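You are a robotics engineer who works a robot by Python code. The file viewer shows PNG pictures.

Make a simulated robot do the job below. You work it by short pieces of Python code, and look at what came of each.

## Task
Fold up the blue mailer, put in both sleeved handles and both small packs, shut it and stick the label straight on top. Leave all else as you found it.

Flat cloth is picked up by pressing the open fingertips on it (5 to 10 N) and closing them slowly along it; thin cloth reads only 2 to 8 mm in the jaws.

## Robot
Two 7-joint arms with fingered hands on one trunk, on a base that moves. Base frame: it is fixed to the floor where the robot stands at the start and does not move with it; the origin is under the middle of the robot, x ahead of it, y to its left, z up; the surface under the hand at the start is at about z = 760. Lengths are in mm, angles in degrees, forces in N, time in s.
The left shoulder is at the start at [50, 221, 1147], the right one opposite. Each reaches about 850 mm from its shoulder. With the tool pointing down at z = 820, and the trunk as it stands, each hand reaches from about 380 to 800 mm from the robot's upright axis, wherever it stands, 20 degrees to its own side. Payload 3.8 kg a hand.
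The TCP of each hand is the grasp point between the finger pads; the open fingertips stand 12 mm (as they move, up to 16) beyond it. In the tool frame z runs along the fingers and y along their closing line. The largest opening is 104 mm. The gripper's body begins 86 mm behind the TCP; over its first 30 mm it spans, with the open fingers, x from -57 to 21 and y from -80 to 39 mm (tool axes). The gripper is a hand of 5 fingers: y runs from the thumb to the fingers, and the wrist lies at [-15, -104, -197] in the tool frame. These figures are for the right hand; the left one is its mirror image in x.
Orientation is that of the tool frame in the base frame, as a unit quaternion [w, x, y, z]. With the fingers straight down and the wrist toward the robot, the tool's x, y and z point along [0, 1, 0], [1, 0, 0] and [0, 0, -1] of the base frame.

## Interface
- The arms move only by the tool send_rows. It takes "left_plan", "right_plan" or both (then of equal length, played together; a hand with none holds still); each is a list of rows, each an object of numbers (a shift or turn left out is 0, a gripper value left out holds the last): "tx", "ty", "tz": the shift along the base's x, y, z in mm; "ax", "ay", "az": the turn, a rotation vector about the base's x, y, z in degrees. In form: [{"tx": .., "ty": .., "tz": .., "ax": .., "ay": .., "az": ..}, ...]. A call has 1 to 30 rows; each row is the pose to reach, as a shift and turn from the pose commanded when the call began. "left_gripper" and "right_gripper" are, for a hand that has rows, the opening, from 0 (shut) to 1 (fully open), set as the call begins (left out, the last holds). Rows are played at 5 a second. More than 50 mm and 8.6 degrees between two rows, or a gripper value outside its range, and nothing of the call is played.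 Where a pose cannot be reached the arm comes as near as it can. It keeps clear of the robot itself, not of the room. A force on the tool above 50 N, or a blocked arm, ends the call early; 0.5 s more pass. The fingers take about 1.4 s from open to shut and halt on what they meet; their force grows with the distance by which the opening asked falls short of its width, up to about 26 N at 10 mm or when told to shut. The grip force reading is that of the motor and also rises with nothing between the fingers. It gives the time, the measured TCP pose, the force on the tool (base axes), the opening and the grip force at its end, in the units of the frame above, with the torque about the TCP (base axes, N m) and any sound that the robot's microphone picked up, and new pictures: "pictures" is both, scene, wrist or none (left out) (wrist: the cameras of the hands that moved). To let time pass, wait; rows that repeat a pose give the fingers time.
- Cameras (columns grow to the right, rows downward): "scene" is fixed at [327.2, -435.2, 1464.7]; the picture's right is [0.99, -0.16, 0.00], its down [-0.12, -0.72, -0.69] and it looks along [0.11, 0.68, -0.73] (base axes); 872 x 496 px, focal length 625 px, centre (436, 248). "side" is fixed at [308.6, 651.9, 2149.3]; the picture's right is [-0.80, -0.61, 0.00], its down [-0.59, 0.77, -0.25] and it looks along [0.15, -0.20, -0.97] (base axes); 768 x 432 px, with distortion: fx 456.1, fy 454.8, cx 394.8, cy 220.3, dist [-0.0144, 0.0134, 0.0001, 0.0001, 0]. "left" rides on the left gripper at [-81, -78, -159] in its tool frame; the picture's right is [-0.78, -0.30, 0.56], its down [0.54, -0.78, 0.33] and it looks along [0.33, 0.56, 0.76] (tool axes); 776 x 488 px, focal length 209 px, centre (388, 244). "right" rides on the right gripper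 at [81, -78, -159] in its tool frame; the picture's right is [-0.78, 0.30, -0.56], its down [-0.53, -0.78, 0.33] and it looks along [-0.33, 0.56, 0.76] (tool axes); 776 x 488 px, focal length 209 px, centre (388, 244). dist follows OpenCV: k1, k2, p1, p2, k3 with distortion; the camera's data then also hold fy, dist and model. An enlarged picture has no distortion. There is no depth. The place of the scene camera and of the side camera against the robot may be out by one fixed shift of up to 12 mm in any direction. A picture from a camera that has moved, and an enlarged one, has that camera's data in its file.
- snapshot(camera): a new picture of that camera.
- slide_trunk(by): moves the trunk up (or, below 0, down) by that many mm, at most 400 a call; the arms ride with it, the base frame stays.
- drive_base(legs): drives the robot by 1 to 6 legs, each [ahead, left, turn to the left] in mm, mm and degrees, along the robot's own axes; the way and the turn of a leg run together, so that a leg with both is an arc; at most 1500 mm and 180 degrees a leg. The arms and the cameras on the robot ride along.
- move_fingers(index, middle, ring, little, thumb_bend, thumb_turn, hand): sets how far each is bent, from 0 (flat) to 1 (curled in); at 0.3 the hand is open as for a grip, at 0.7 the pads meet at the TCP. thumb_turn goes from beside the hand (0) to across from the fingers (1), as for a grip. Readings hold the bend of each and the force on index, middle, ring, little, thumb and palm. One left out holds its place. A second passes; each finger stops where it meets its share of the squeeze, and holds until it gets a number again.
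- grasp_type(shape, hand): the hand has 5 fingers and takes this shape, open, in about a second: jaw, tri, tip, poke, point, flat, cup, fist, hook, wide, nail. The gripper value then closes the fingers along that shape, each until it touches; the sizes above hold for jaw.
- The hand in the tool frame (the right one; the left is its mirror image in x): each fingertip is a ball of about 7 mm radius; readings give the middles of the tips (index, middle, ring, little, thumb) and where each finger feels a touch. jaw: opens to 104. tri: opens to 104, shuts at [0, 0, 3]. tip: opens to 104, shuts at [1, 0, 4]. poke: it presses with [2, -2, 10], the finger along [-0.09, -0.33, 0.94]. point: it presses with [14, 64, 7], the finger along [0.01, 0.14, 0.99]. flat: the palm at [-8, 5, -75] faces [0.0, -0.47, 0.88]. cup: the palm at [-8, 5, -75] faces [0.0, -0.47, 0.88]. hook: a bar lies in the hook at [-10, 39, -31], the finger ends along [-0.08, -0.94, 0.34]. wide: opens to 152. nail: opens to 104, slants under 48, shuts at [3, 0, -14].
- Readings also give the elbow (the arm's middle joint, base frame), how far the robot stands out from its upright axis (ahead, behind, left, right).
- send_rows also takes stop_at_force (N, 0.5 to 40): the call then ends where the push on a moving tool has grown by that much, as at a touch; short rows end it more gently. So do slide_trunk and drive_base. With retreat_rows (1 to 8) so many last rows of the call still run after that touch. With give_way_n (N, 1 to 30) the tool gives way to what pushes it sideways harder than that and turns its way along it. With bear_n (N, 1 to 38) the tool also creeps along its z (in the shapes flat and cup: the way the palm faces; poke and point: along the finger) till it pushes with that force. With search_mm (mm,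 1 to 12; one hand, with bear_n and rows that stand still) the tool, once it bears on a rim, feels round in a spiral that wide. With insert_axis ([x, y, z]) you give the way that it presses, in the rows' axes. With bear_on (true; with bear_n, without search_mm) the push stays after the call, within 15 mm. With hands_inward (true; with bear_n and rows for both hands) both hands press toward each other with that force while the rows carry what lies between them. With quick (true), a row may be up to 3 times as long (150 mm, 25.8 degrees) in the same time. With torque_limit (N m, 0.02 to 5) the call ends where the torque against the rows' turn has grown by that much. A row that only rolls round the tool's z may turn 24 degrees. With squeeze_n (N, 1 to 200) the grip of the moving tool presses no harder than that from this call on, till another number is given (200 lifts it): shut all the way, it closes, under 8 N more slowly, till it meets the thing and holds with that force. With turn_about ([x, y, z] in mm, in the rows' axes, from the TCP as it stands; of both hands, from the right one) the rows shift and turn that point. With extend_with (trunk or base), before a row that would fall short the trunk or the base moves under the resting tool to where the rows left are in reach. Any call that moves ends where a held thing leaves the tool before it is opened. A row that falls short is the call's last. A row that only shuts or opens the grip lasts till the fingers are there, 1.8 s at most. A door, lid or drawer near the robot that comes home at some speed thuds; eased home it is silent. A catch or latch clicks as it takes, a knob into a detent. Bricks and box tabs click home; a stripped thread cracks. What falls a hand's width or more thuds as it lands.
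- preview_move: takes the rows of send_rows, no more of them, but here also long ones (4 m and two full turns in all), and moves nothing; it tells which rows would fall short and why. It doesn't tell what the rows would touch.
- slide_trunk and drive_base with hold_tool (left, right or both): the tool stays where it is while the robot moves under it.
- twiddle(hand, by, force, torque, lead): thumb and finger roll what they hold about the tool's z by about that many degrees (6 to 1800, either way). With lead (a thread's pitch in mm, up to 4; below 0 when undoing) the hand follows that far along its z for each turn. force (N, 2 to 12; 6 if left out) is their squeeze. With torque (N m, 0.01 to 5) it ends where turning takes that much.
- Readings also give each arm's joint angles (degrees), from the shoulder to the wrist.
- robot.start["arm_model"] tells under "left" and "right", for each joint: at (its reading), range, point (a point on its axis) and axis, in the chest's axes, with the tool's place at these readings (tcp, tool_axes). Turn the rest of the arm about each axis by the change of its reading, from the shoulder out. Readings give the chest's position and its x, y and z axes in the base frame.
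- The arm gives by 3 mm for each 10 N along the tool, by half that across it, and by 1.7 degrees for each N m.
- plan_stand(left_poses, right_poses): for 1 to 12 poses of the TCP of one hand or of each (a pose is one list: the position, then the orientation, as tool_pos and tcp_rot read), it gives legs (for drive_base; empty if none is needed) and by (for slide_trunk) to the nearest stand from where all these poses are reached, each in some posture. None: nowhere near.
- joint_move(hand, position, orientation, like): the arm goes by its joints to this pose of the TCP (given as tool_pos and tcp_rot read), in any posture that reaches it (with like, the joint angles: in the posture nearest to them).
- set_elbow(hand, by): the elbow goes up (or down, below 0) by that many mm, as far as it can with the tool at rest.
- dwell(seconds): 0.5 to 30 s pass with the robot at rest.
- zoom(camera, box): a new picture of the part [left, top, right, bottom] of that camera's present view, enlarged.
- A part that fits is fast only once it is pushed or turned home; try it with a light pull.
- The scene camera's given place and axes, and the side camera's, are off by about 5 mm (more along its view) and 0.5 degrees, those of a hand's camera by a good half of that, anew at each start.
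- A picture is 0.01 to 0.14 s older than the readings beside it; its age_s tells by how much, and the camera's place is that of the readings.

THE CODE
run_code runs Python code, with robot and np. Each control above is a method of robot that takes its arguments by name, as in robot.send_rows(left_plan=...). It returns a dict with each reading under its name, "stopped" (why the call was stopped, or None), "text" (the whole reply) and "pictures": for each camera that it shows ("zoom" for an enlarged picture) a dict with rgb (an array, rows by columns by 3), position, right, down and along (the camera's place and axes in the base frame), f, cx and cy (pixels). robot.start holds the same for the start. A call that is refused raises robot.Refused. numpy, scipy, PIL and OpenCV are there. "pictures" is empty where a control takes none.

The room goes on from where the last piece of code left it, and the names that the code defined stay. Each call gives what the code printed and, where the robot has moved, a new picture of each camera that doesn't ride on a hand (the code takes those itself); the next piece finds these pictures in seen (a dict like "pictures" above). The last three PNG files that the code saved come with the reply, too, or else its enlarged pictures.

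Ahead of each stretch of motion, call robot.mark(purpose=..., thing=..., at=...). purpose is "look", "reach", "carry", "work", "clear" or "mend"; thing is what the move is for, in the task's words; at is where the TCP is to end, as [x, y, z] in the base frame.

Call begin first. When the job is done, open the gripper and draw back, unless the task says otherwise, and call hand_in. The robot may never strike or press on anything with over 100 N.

Request:
begin()

```text
The code runs in /workdir/runs/start0.
time_s: 0.0
left_tool_pos: [360.0, 481.7, 946.0]
left_tcp_rot: [0.0, 0.707, 0.707, 0.0]
left_force: [0.1, 0.6, 0.8]
left_ft_torque: [-0.03, 0.0, 0.0]
left_width: 103.7
left_grip_force: 0.1
left_shape: jaw
left_bend: [0.3, 0.3, 0.3, 0.3, 0.3, 0.97]
left_finger forces: [0.0, 0.1, 0.0, 0.1, 0.1, 0.0]
left_fingertips: [[-6.3, 57.5, 3.5], [10.6, 59.3, 3.5], [27.5, 59.8, -0.2], [42.3, 57.6, -19.0], [0.3, -58.8, 1.6]]
left_joint angles: [-10.5, 40.3, 52.1, 124.5, 61.3, -93.7, -7.5]
left_elbow: [-0.3, 425.3, 942.2]
right_tool_pos: [535.9, 25.1, 941.3]
right_tcp_rot: [0.0, 0.707, 0.708, -0.001]
right_force: [0.4, -0.4, -0.2]
right_ft_torque: [-0.03, -0.01, -0.02]
right_width: 103.7
right_grip_force: 0.1
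right_shape: jaw
right_bend: [0.3, 0.3, 0.3, 0.3, 0.3, 0.97]
right_finger forces: [0.1, 0.0, 0.0, 0.1, 0.0, 0.0]
right_fingertips: [[6.1, 58.5, 3.3], [-10.7, 58.8, 4.0], [-28.4, 58.9, 0.6], [-43.5, 56.8, -18.9], [-0.4, -59.5, 1.4]]
right_joint angles: [78.6, 19.2, -70.6, 99.8, -142.2, 93.4, -110.7]
right_elbow: [319.7, -293.6, 1058.7]
trunk travel left (down, up): [-225.0, 231.0]
robot x, y, heading: [0.8, 0.2, 0.2]
stands out: [612.0, 316.0, 544.0, 357.0]
chest position: [11.8, 0.8, 1152.5]
chest axes: [[0.99, 0.0, -0.141], [0.0, 1.0, -0.0001], [0.141, 0.0001, 0.99]]
at 0 s; pictures: scene, side
```

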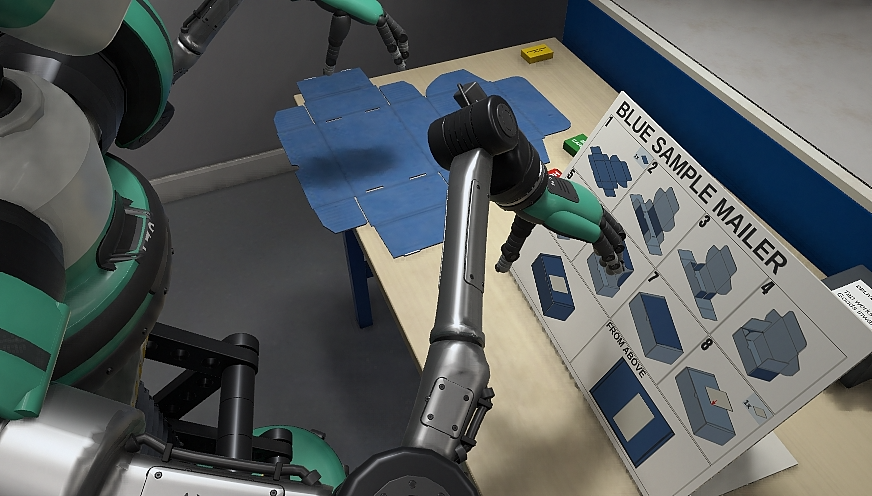

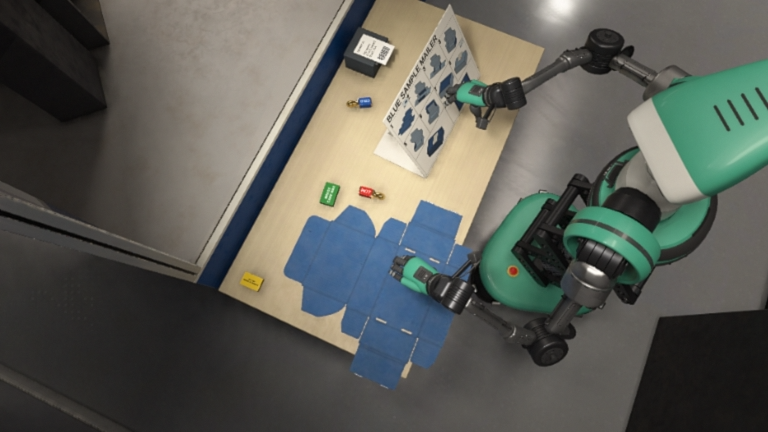

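```python
from PIL import Image
import cv2, json
def save(p,name): Image.fromarray(p['rgb']).save(name)
z=robot.zoom(camera='scene',box=[520,80,872,330]); save(z['pictures']['zoom'],'a.png')
z=robot.zoom(camera='scene',box=[510,240,850,490]); save(z['pictures']['zoom'],'b.png')
z=robot.zoom(camera='side',box=[270,190,490,400]); save(z['pictures']['zoom'],'c.png')
print({k:v for k,v in z['pictures']['zoom'].items() if k!='rgb'}, z['pictures']['zoom']['rgb'].shape)
print(robot.start.keys()); print(robot.start['arm_model'])
```

```text
{'position': array([ 308.6,  651.9, 2149.3]), 'right': array([-0.7957, -0.6057,  0.    ]), 'down': array([-0.5868,  0.7709, -0.2478]), 'along': array([ 0.1501, -0.1972, -0.9688]), 'f': 939.9, 'cx': 414.5, 'cy': 62.7, 'age_s': 0.026} (435, 768, 3)
dict_keys(['stopped', 'text', 'time_s', 'left_tool_pos', 'left_tcp_rot', 'left_force', 'left_ft_torque', 'left_width', 'left_grip_force', 'left_shape', 'left_bend', 'left_finger forces', 'left_fingertips', 'left_joint angles', 'left_elbow', 'right_tool_pos', 'right_tcp_rot', 'right_force', 'right_ft_torque', 'right_width', 'right_grip_force', 'right_shape', 'right_bend', 'right_finger forces', 'right_fingertips', 'right_joint angles', 'right_elbow', 'trunk travel left (down, up)', 'robot x, y, heading', 'stands out', 'chest position', 'chest axes', 'pictures', 'arm_model'])
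{'left': {'at': [-10.47, 40.26, 52.12, 124.49, 61.34, -93.72, -7.52], 'range': [[-66.0, 170.0], [-23.0, 147.0], [-147.0, 147.0], [2.0, 144.0], [-164.0, 164.0], [-115.0, 115.0], [-172.0, 172.0]], 'point': [[39.7, 152.0, 0.2], [39.7, 221.0, 0.3], [27.6, 277.6, -65.5], [19.9, 427.5, -207.3], [96.6, 467.1, -140.7], [242.1, 496.2, 25.8], [281.1, 496.1, -13.1]], 'axis': [[0.0, -1.0, -0.0001], [0.9834, 0.0, -0.1815], [0.1385, -0.6463, 0.7504], [0.7042, -0.4685, -0.5335], [-0.6524, -0.1305, -0.7466], [0.0919, -0.9914, 0.093], [-0.7083, 0.0005, 0.7059]], 'slides': [False, False, False, False, False, False, False], 'tcp': [373.3, 481.0, -154.8], 'tool_axes': [[0.0005, 1.0, -0.0003], [0.99, -0.0004, 0.1409], [0.1409, -0.0003, -0.99]]}, 'right': {'at': [78.64, 19.25, -70.6, 99.8, -142.16, 93.4, -110.72], 'range': [[-66.0, 170.0], [-23.0, 147.0], [-147.0, 147.0], [2.0, 144.0], [-164.0, 164.0], [-115.0, 115.0], [-172.0, 172.0]], 'point': [[39.7, -152.2, 0.2], [39.7, -221.2, 0.2], [120.8, -250.1, -16.1], [321.0, -291.1, -46.2], [371.6, -198.3, -19.7], [417.8, 9.9, 45.5], [456.8, 9.9, 6.7]], 'axis': [[0.0, -1.0, -0.0001], [-0.1969, 0.0001, -0.9804], [0.9256, -0.3296, -0.1859], [0.0783, -0.3137, 0.9463], [0.2073, 0.9336, 0.2924], [-0.6601, 0.3541, -0.6625], [0.7084, 0.0001, -0.7058]], 'slides': [False, False, False, False, False, False, False], 'tcp': [549.1, 24.9, -135.0], 'tool_axes': [[0.0001, 1.0, 0.0002], [0.99, -0.0001, 0.1411], [0.1411, 0.0002, -0.99]]}}
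at 0 s; pictures: a.png, b.png, c.png
```

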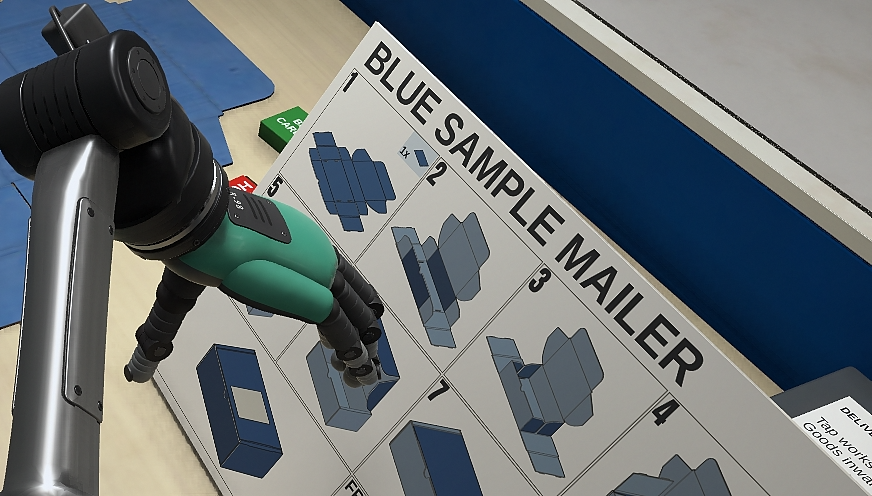

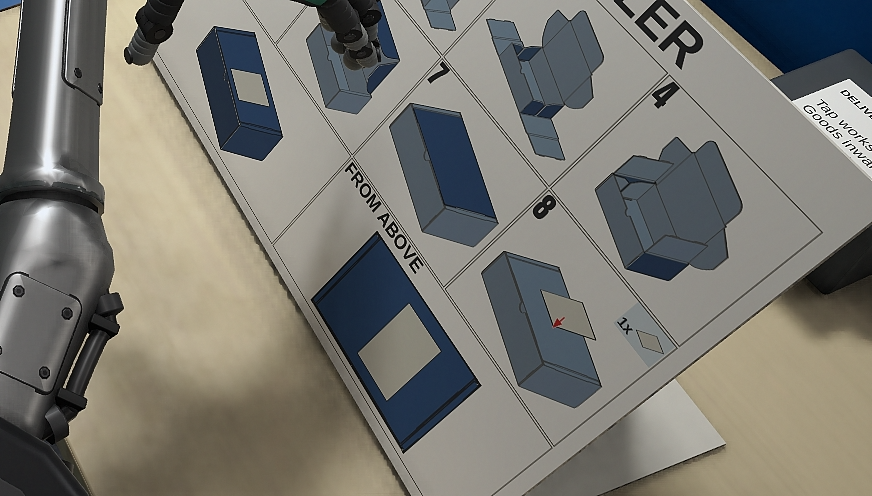

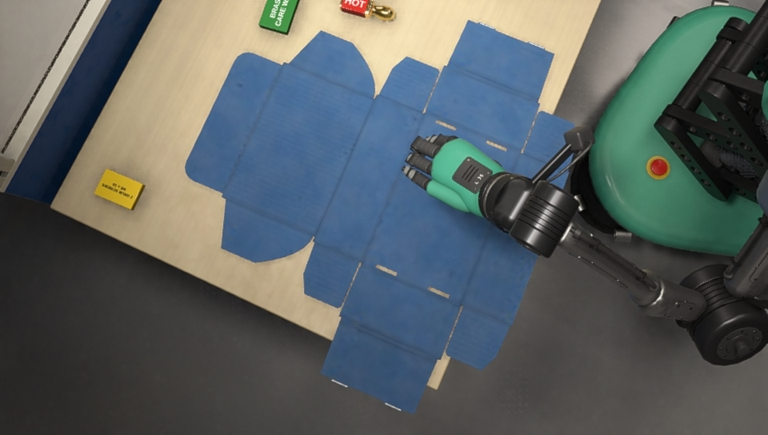

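```python
pl=robot.snapshot(camera='left')['pictures']['left']; save(pl,'a.png')
pr=robot.snapshot(camera='right')['pictures']['right']; save(pr,'b.png')
z=robot.zoom(camera='side',box=[300,10,500,220]); save(z['pictures']['zoom'],'c.png')
for p in (pl,pr): print({k:v for k,v in p.items() if k!='rgb'})
print({k:v for k,v in robot.start['pictures']['side'].items() if k!='rgb'})
print({k:v for k,v in robot.start['pictures']['scene'].items() if k!='rgb'})
```

```text
{'position': array([ 280.2,  399.7, 1104.7]), 'right': array([-0.2975, -0.7756, -0.5567]), 'down': array([-0.7759,  0.5362, -0.3324]), 'along': array([ 0.5563,  0.3331, -0.7613]), 'f': 209.2, 'cx': 388.0, 'cy': 244.0, 'age_s': 0.022}
{'position': array([ 456.4,  107.5, 1099.7]), 'right': array([ 0.2968, -0.7754,  0.5574]), 'down': array([-0.7761, -0.5359, -0.3325]), 'along': array([ 0.5565, -0.3339, -0.7608]), 'f': 209.2, 'cx': 388.0, 'cy': 244.0, 'age_s': 0.029}
{'position': array([ 308.6,  651.9, 2149.3]), 'right': array([-0.7957, -0.6057,  0.    ]), 'down': array([-0.5868,  0.7709, -0.2478]), 'along': array([ 0.1501, -0.1972, -0.9688]), 'f': 456.1, 'cx': 394.8, 'cy': 220.3, 'fy': 454.8, 'dist': array([-0.0144,  0.0134,  0.0001,  0.0001,  0.    ]), 'model': 'radial', 'age_s': 0.026}
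{'position': array([ 327.2, -435.2, 1464.7]), 'right': array([ 0.9869, -0.1615,  0.    ]), 'down': array([-0.1174, -0.7177, -0.6864]), 'along': array([ 0.1108,  0.6774, -0.7272]), 'f': 625.0, 'cx': 436.0, 'cy': 248.0, 'age_s': 0.024}
at 0 s; pictures: a.png, b.png, c.png
```

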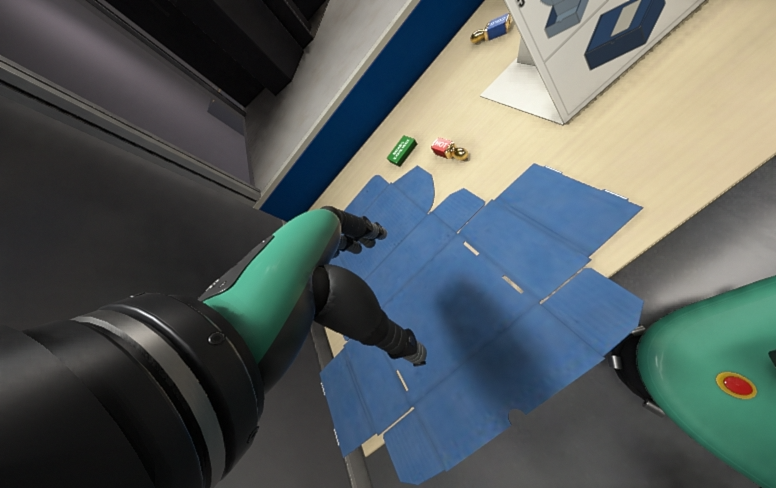

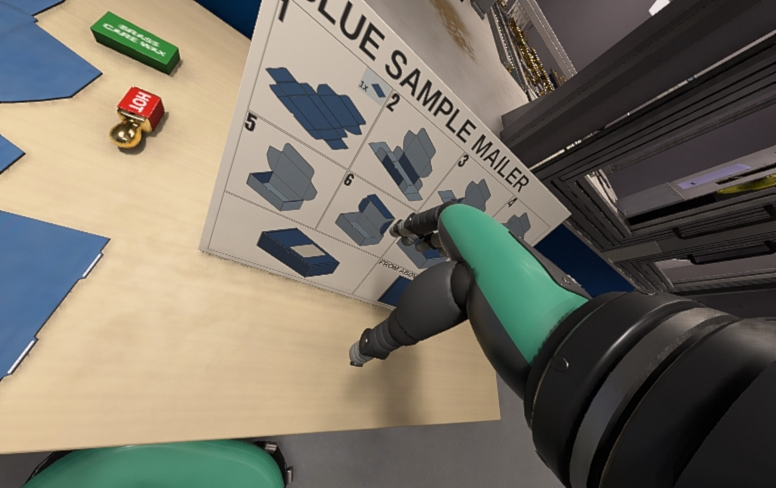

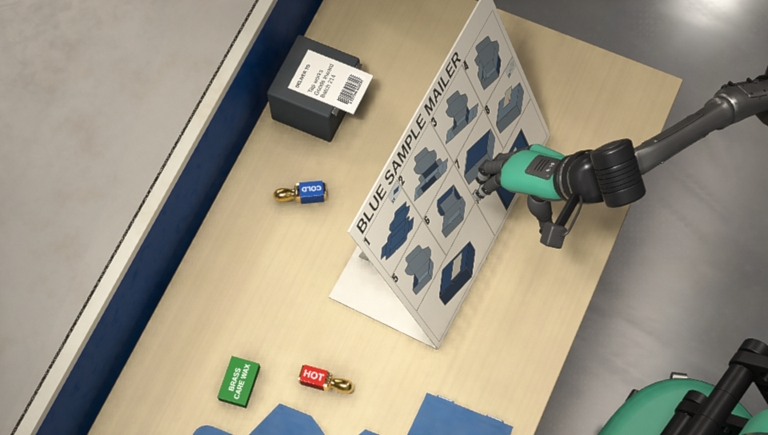

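```python
def proj(p,P):
    P=np.atleast_2d(np.array(P,float)); d=P-p['position']
    x=d@p['right']; y=d@p['down']; zz=d@p['along']
    x=x/zz; y=y/zz
    if 'dist' in p and p.get('dist') is not None:
        k1,k2,p1,p2,k3=p['dist']; r2=x*x+y*y
        s=1+k1*r2+k2*r2*r2+k3*r2**3
        x,y=x*s+2*p1*x*y+p2*(r2+2*x*x), y*s+p1*(r2+2*y*y)+2*p2*x*y
    return np.stack([p['cx']+p['f']*x,p['cy']+p.get('fy',p['f'])*y],1), zz
def ray(p,u,v):
    x=(u-p['cx'])/p['f']; y=(v-p['cy'])/p.get('fy',p['f'])
    if 'dist' in p and p.get('dist') is not None:
        k1,k2,p1,p2,k3=p['dist']; x0,y0=x,y
        for _ in range(10):
            r2=x*x+y*y; s=1+k1*r2+k2*r2*r2; x=x0/s; y=y0/s
    d=p['along']+x*p['right']+y*p['down']; return d/np.linalg.norm(d)
def onz(p,u,v,z=760):
    d=ray(p,u,v); return p['position']+d*(z-p['position'][2])/d[2]
def ortho(p,x0,x1,y0,y1,z=760,s=1.5,grid=50):
    # picture up = +x, left = +y
    H=int((x1-x0)*s); W=int((y1-y0)*s)
    xs=x1-(np.arange(H)+.5)/s; ys=y1-(np.arange(W)+.5)/s
    X,Y=np.meshgrid(xs,ys,indexing='ij')
    uv,zz=proj(p,np.stack([X.ravel(),Y.ravel(),np.full(X.size,z)],1))
    uv[zz<=0]=-1e4
    im=cv2.remap(p['rgb'],(uv[:,0]-0.5).reshape(H,W).astype('f4'),(uv[:,1]-0.5).reshape(H,W).astype('f4'),cv2.INTER_CUBIC)
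    im=np.ascontiguousarray(im)
    if grid:
        for x in range(int(np.ceil(x0/grid)*grid),int(x1),grid):
            r=int((x1-x)*s); cv2.line(im,(0,r),(12,r),(255,0,0),1); cv2.putText(im,str(x),(14,r+4),0,0.4,(255,0,0),1)
            for y in range(int(np.ceil(y0/grid)*grid),int(y1),grid):
                c=int((y1-y)*s); cv2.drawMarker(im,(c,r),(255,0,0),0,5,1)
        for y in range(int(np.ceil(y0/grid)*grid),int(y1),grid):
            c=int((y1-y)*s); cv2.putText(im,str(y),(c-12,12),0,0.4,(255,0,0),1)
    return im
def sv(im,name): Image.fromarray(im).save(name)
def zoom(cam,box): return robot.zoom(camera=cam,box=[int(b) for b in box])['pictures']['zoom']
side0=zoom('side',[220,180,490,400])
sv(ortho(side0,150,900,100,850,s=1.3),'a.png')
scene0=zoom('scene',[260,30,600,270])
sv(ortho(scene0,150,900,100,850,s=1.3),'b.png')
sv(ortho(pl,150,900,100,850,s=1.3),'c.png')
```

```text
at 0 s; pictures: a.png, b.png, c.png
```

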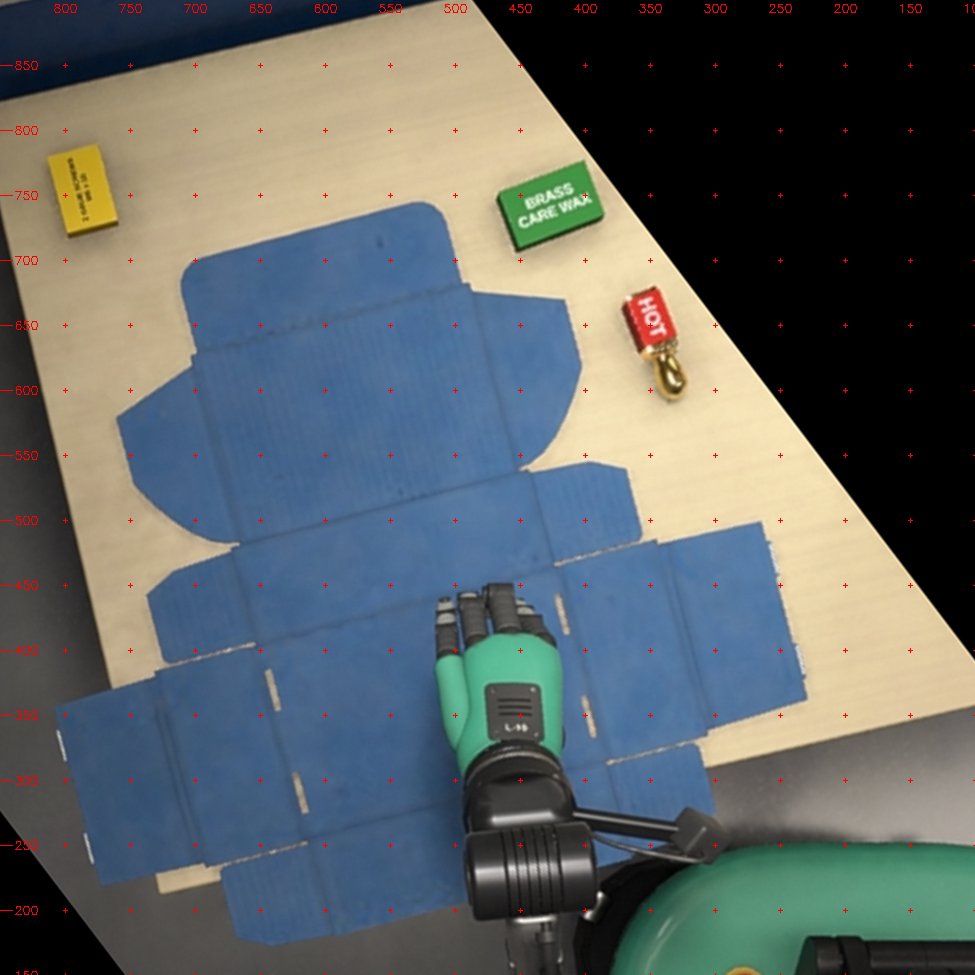

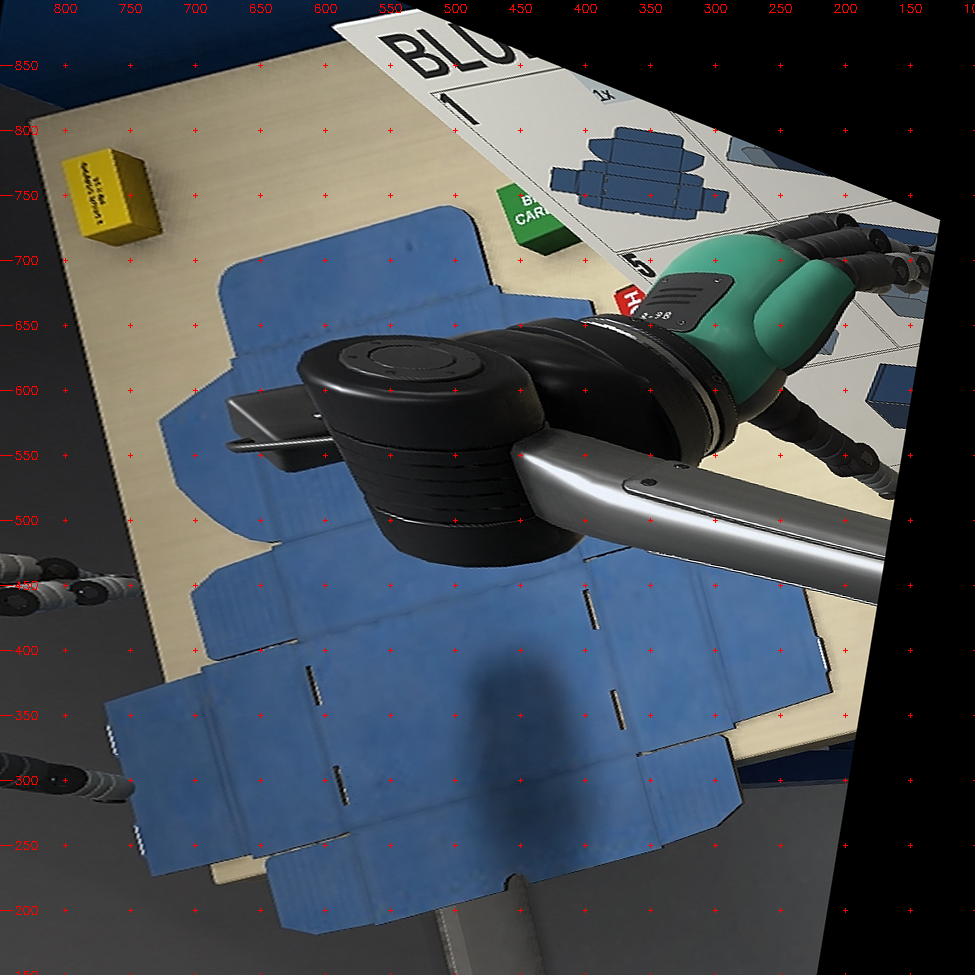

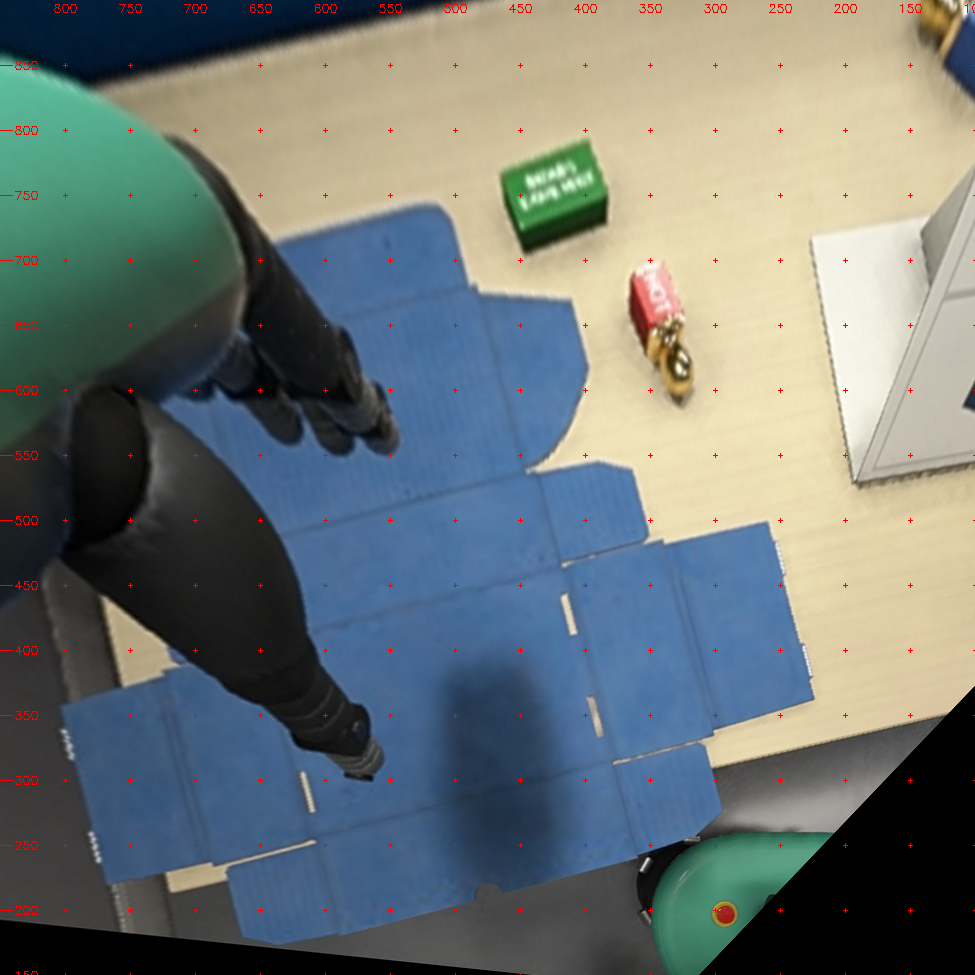

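```python
sv(zoom('right',[230,50,450,300])['rgb'],'a.png')
sv(zoom('scene',[610,170,830,400])['rgb'],'b.png')
sv(zoom('side',[385,20,485,180])['rgb'],'c.png')
```

```text
at 0 s; pictures: a.png, b.png, c.png
```

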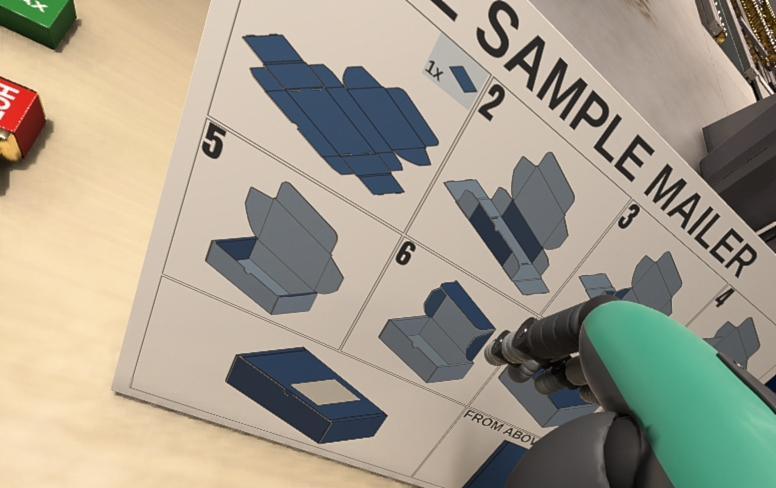

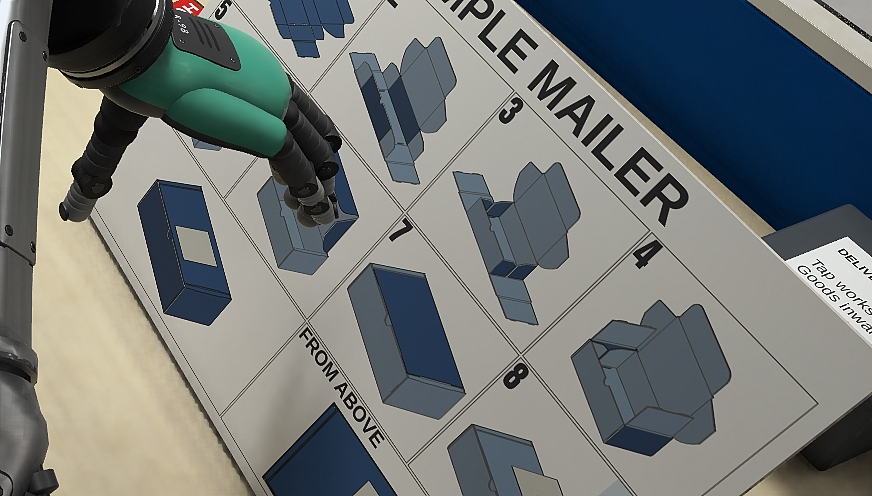

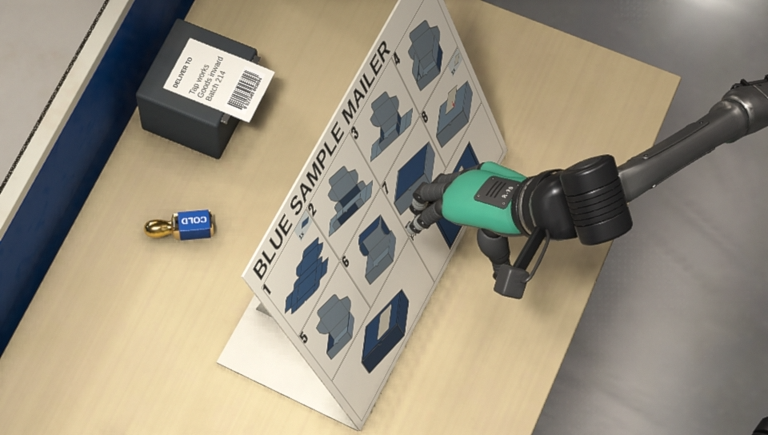

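```python
sc=robot.snapshot(camera='scene')['pictures']['scene']
# sheet plane from grid corners seen in the scene picture
def tri(obs):
    A=np.zeros((3,3)); b=np.zeros(3)
    for p,(u,v) in obs:
        d=ray(p,u,v); M=np.eye(3)-np.outer(d,d); A+=M; b+=M@p['position']
    X=np.linalg.solve(A,b)
    return X,[round(float(np.linalg.norm(np.cross(X-p['position'],ray(p,*uv)))),1) for p,uv in obs]
src=np.float32([[611,114],[830,332],[725,415],[617,336]])
# use zoom b (510,240,850,490) measured corners -> homography through grid
zb=zoom('scene',[510,240,850,490])
def z2s(zp,full,u,v):
    d=ray(zp,u,v); return proj(full,full['position']+d*1000)[0][0]
c4r=z2s(zb,sc,822,232); c8r=z2s(zb,sc,552,445); cfa=z2s(zb,sc,273,243)
za=zoom('scene',[520,80,872,330]); c1=z2s(za,sc,352,69); c3=z2s(za,sc,543,262)
print(c4r,c8r,cfa,c1,c3)
c7=z2s(zb,sc,352,160); c4=z2s(zb,sc,667,73)
S=np.float32([c1,c4r,c8r,c7]); D=np.float32([[0,0],[4,0],[4,2],[2,2]])
Hm=cv2.getPerspectiveTransform(D,S)
def panel(i0,j0,i1,j1,px=500):
    pts=cv2.perspectiveTransform(np.float32([[[i0,j0],[i1,j0],[i1,j1],[i0,j1]]]),Hm)[0]
    box=[max(0,pts[:,0].min()),max(0,pts[:,1].min()),min(872,pts[:,0].max()),min(496,pts[:,1].max())]
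    zp=zoom('scene',box)
    q=np.float32([proj(zp,sc['position']+1000*ray(sc,*p))[0][0] for p in pts])
    W=int(px*(i1-i0)); Hh=int(px*(j1-j0)*0.95)
    M=cv2.getPerspectiveTransform(q,np.float32([[0,0],[W,0],[W,Hh],[0,Hh]]))
    return cv2.warpPerspective(zp['rgb'],M,(W,Hh),flags=cv2.INTER_CUBIC)
sv(np.hstack([panel(1,0,2,1),panel(2,0,3,1),panel(3,0,4,1)]),'a.png')
sv(np.hstack([panel(1,1,2,2),panel(2,1,3,2),panel(3,1,4,2)]),'b.png')
sv(np.hstack([panel(0,2,2,3,400),panel(2,2,4,3,400)]),'c.png')
```

```text
[846.77748736 356.92437317] [710.68590959 464.27679705] [570.04863082 362.4533441 ] [609.85520095 114.77742777] [706.13458642 212.05789298]
at 0 s; pictures: a.png, b.png, c.png
```

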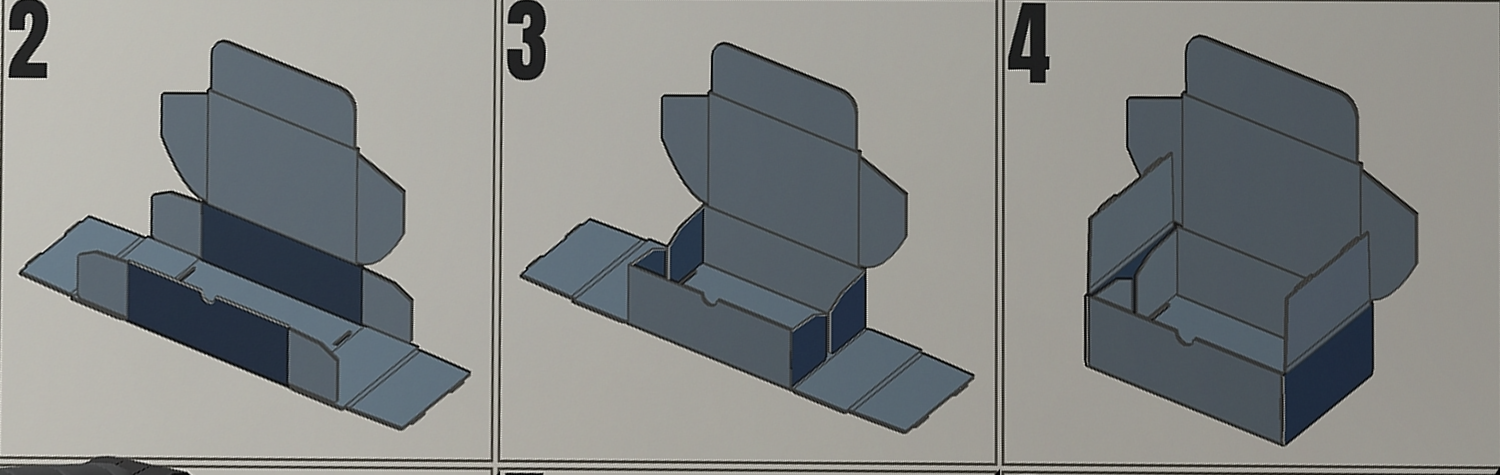

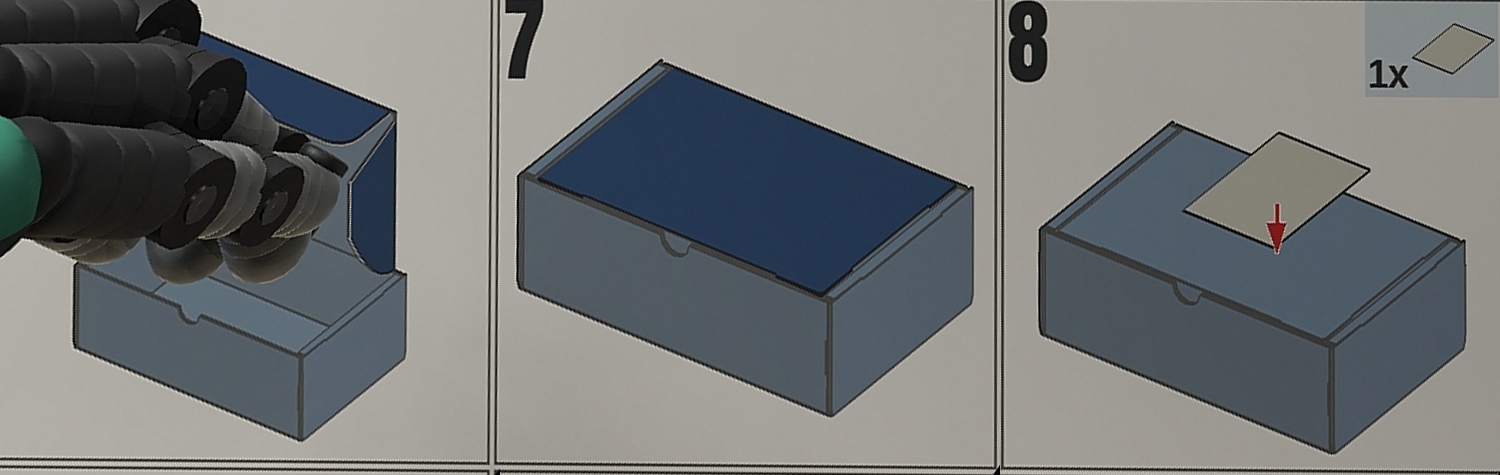

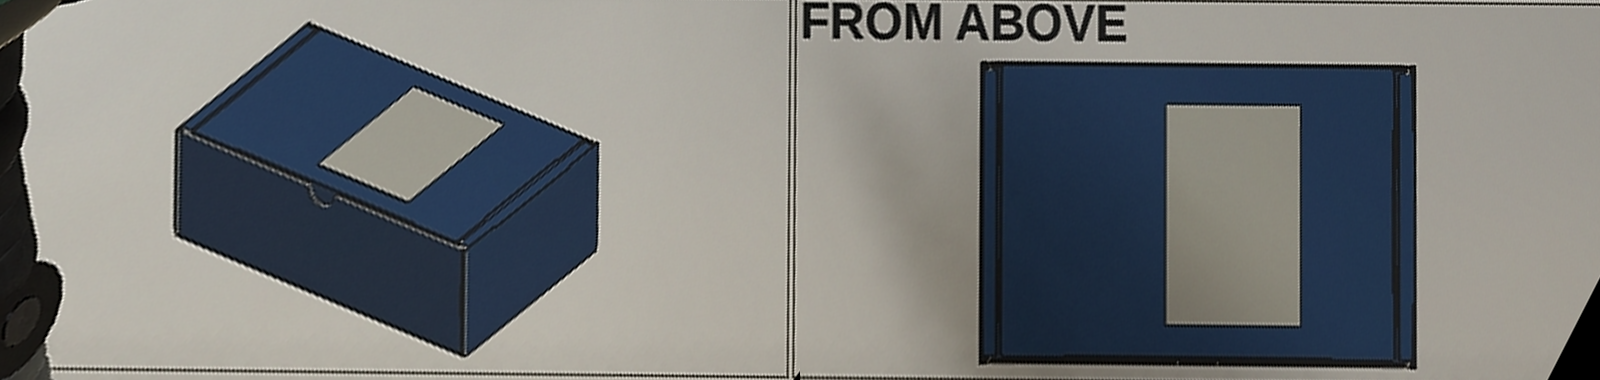

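```python
def frame(o,deg):
    a=np.radians(deg); R=np.array([[np.cos(a),-np.sin(a),0],[np.sin(a),np.cos(a),0],[0,0,1]])
    return dict(o=np.array(o,float),R=R,deg=deg)
def W(F,p): return F['o']+np.array(p,float)@F['R'].T
def Lc(F,p): return (np.array(p,float)-F['o'])@F['R']
def orthoF(p,F,u0,u1,v0,v1,h=0,s=2,grid=50,col=(255,0,0)):
    H=int((u1-u0)*s); Wd=int((v1-v0)*s)
    us=u1-(np.arange(H)+.5)/s; vs=v1-(np.arange(Wd)+.5)/s
    X,Y=np.meshgrid(us,vs,indexing='ij')
    uv,zz=proj(p,W(F,np.stack([X.ravel(),Y.ravel(),np.full(X.size,h)],1)))
    uv[zz<=0]=-1e4
    im=cv2.remap(p['rgb'],(uv[:,0]-0.5).reshape(H,Wd).astype('f4'),(uv[:,1]-0.5).reshape(H,Wd).astype('f4'),cv2.INTER_CUBIC)
    im=np.ascontiguousarray(im)
    if grid:
        for x in range(int(np.ceil(u0/grid)*grid),int(u1),grid):
            r=int((u1-x)*s); cv2.line(im,(0,r),(12,r),col,1); cv2.putText(im,str(x),(14,r+4),0,0.4,col,1)
            for y in range(int(np.ceil(v0/grid)*grid),int(v1),grid):
                c=int((v1-y)*s); cv2.drawMarker(im,(c,r),col,0,5,1)
        for y in range(int(np.ceil(v0/grid)*grid),int(v1),grid):
            c=int((v1-y)*s); cv2.putText(im,str(y),(c-12,12),0,0.4,col,1)
    return im
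B=frame([360,512,760],14.2)
sv(orthoF(side0,B,-180,400,-310,310),'a.png')
zl=zoom('left',[310,150,650,488])
sv(orthoF(zl,B,-180,400,-310,310),'b.png')
sv(zoom('scene',[265,55,475,265])['rgb'],'c.png')
```

```text
at 0 s; pictures: a.png, b.png, c.png
```

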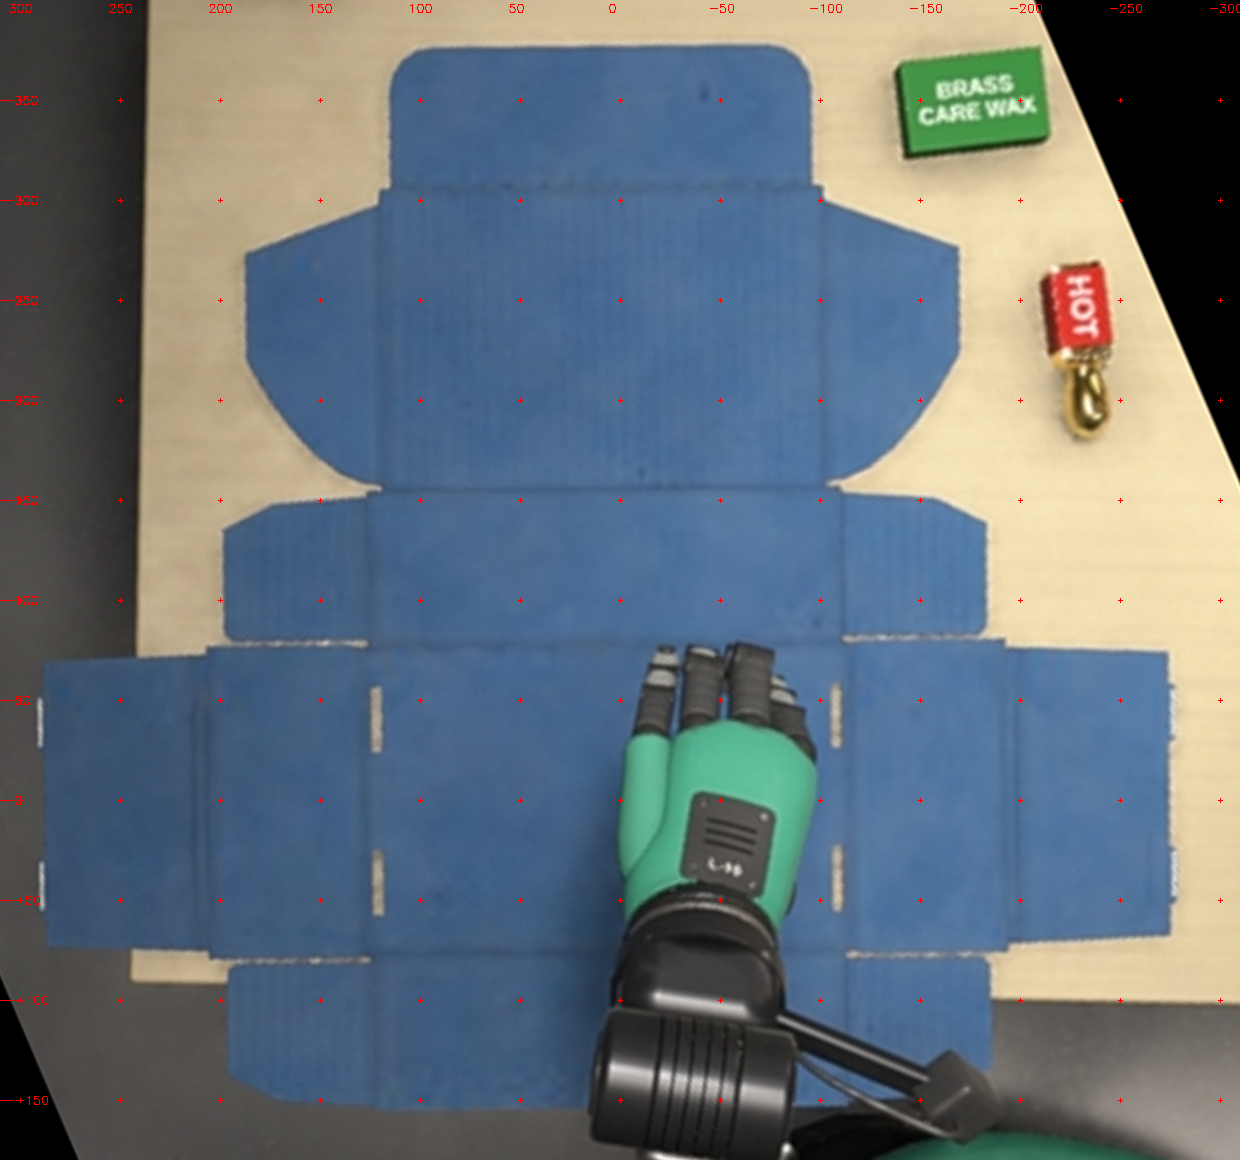

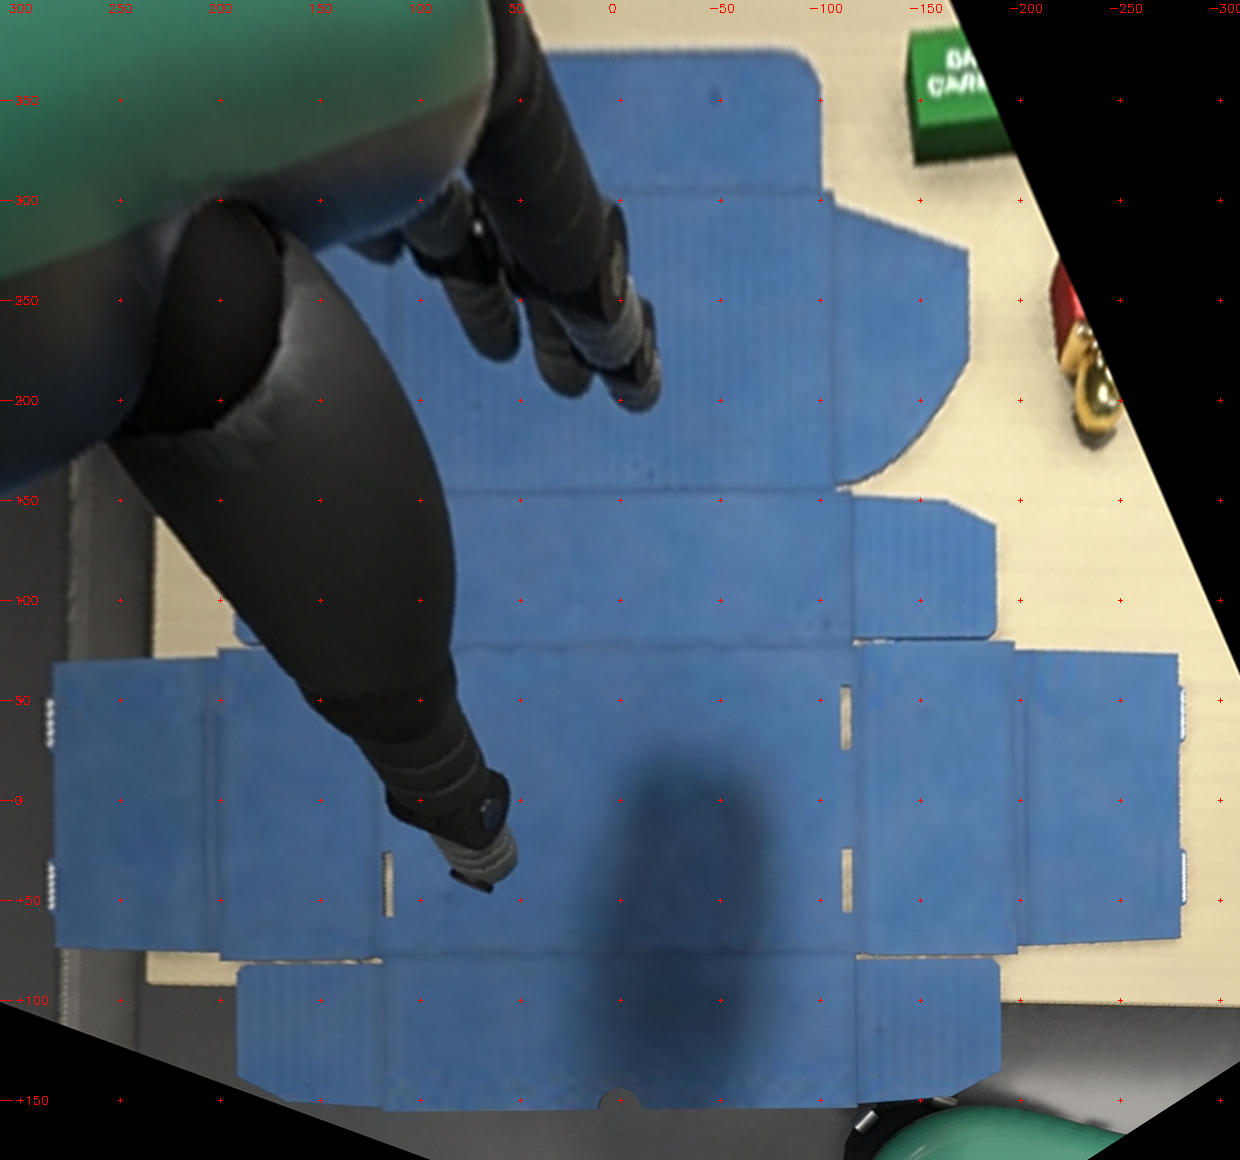

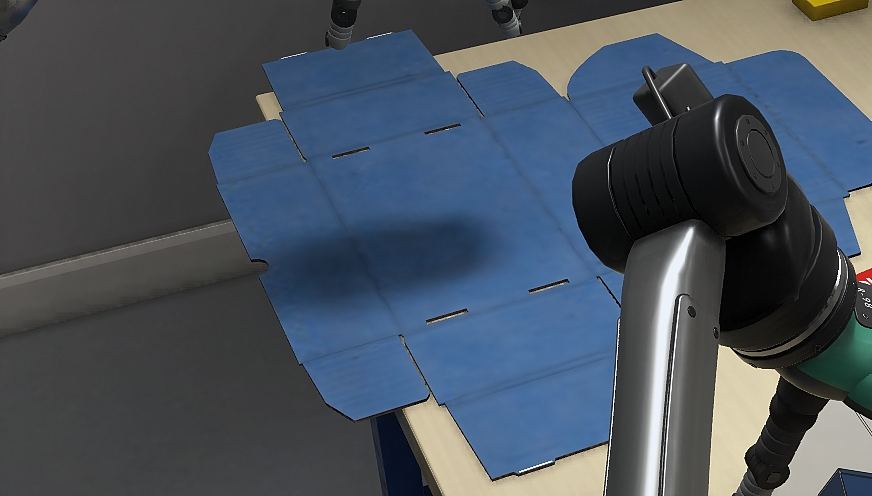

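```python
from scipy.spatial.transform import Rotation as Rot, Slerp
T=frame([360,512,760],14.2)   # table-aligned frame, fixed
sd=robot.snapshot(camera='side')['pictures']['side']
sv(orthoF(sd,T,-900,700,-1100,700,s=0.7,grid=100),'a.png')
sv(zoom('side',[335,20,410,120])['rgb'],'b.png')
sv(zoom('scene',[790,240,872,400])['rgb'],'c.png')
# sheet corners
zc=zoom('side',[385,20,485,180])
X,e=tri([(zc,(244,277)),(za,(377,22))]); print('sheet top left',Lc(T,X).round(),e)
X,e=tri([(pr,(199,250)),(zc,(358,430)),(pl,(563,123))]); print('sheet bottom left',Lc(T,X).round(),e)
X,e=tri([(pr,(571,213)),(sd,(450,5))]); print('sheet top right',Lc(T,X).round(),e)
for nm,uv in dict(tr=(544,48),tlb=(219,289)).items(): print(nm,Lc(T,onz(sd,*uv)).round())
```

```text
sheet top left [ 236. -362.  256.] [0.8, 0.8]
sheet bottom left [  85. -345.    9.] [1.2, 2.8, 2.2]
sheet top right [ 203. -769.  270.] [1.2, 1.2]
tr [-111. -956.    0.]
tlb [530. 229.   0.]
at 0 s; pictures: a.png, b.png, c.png
```

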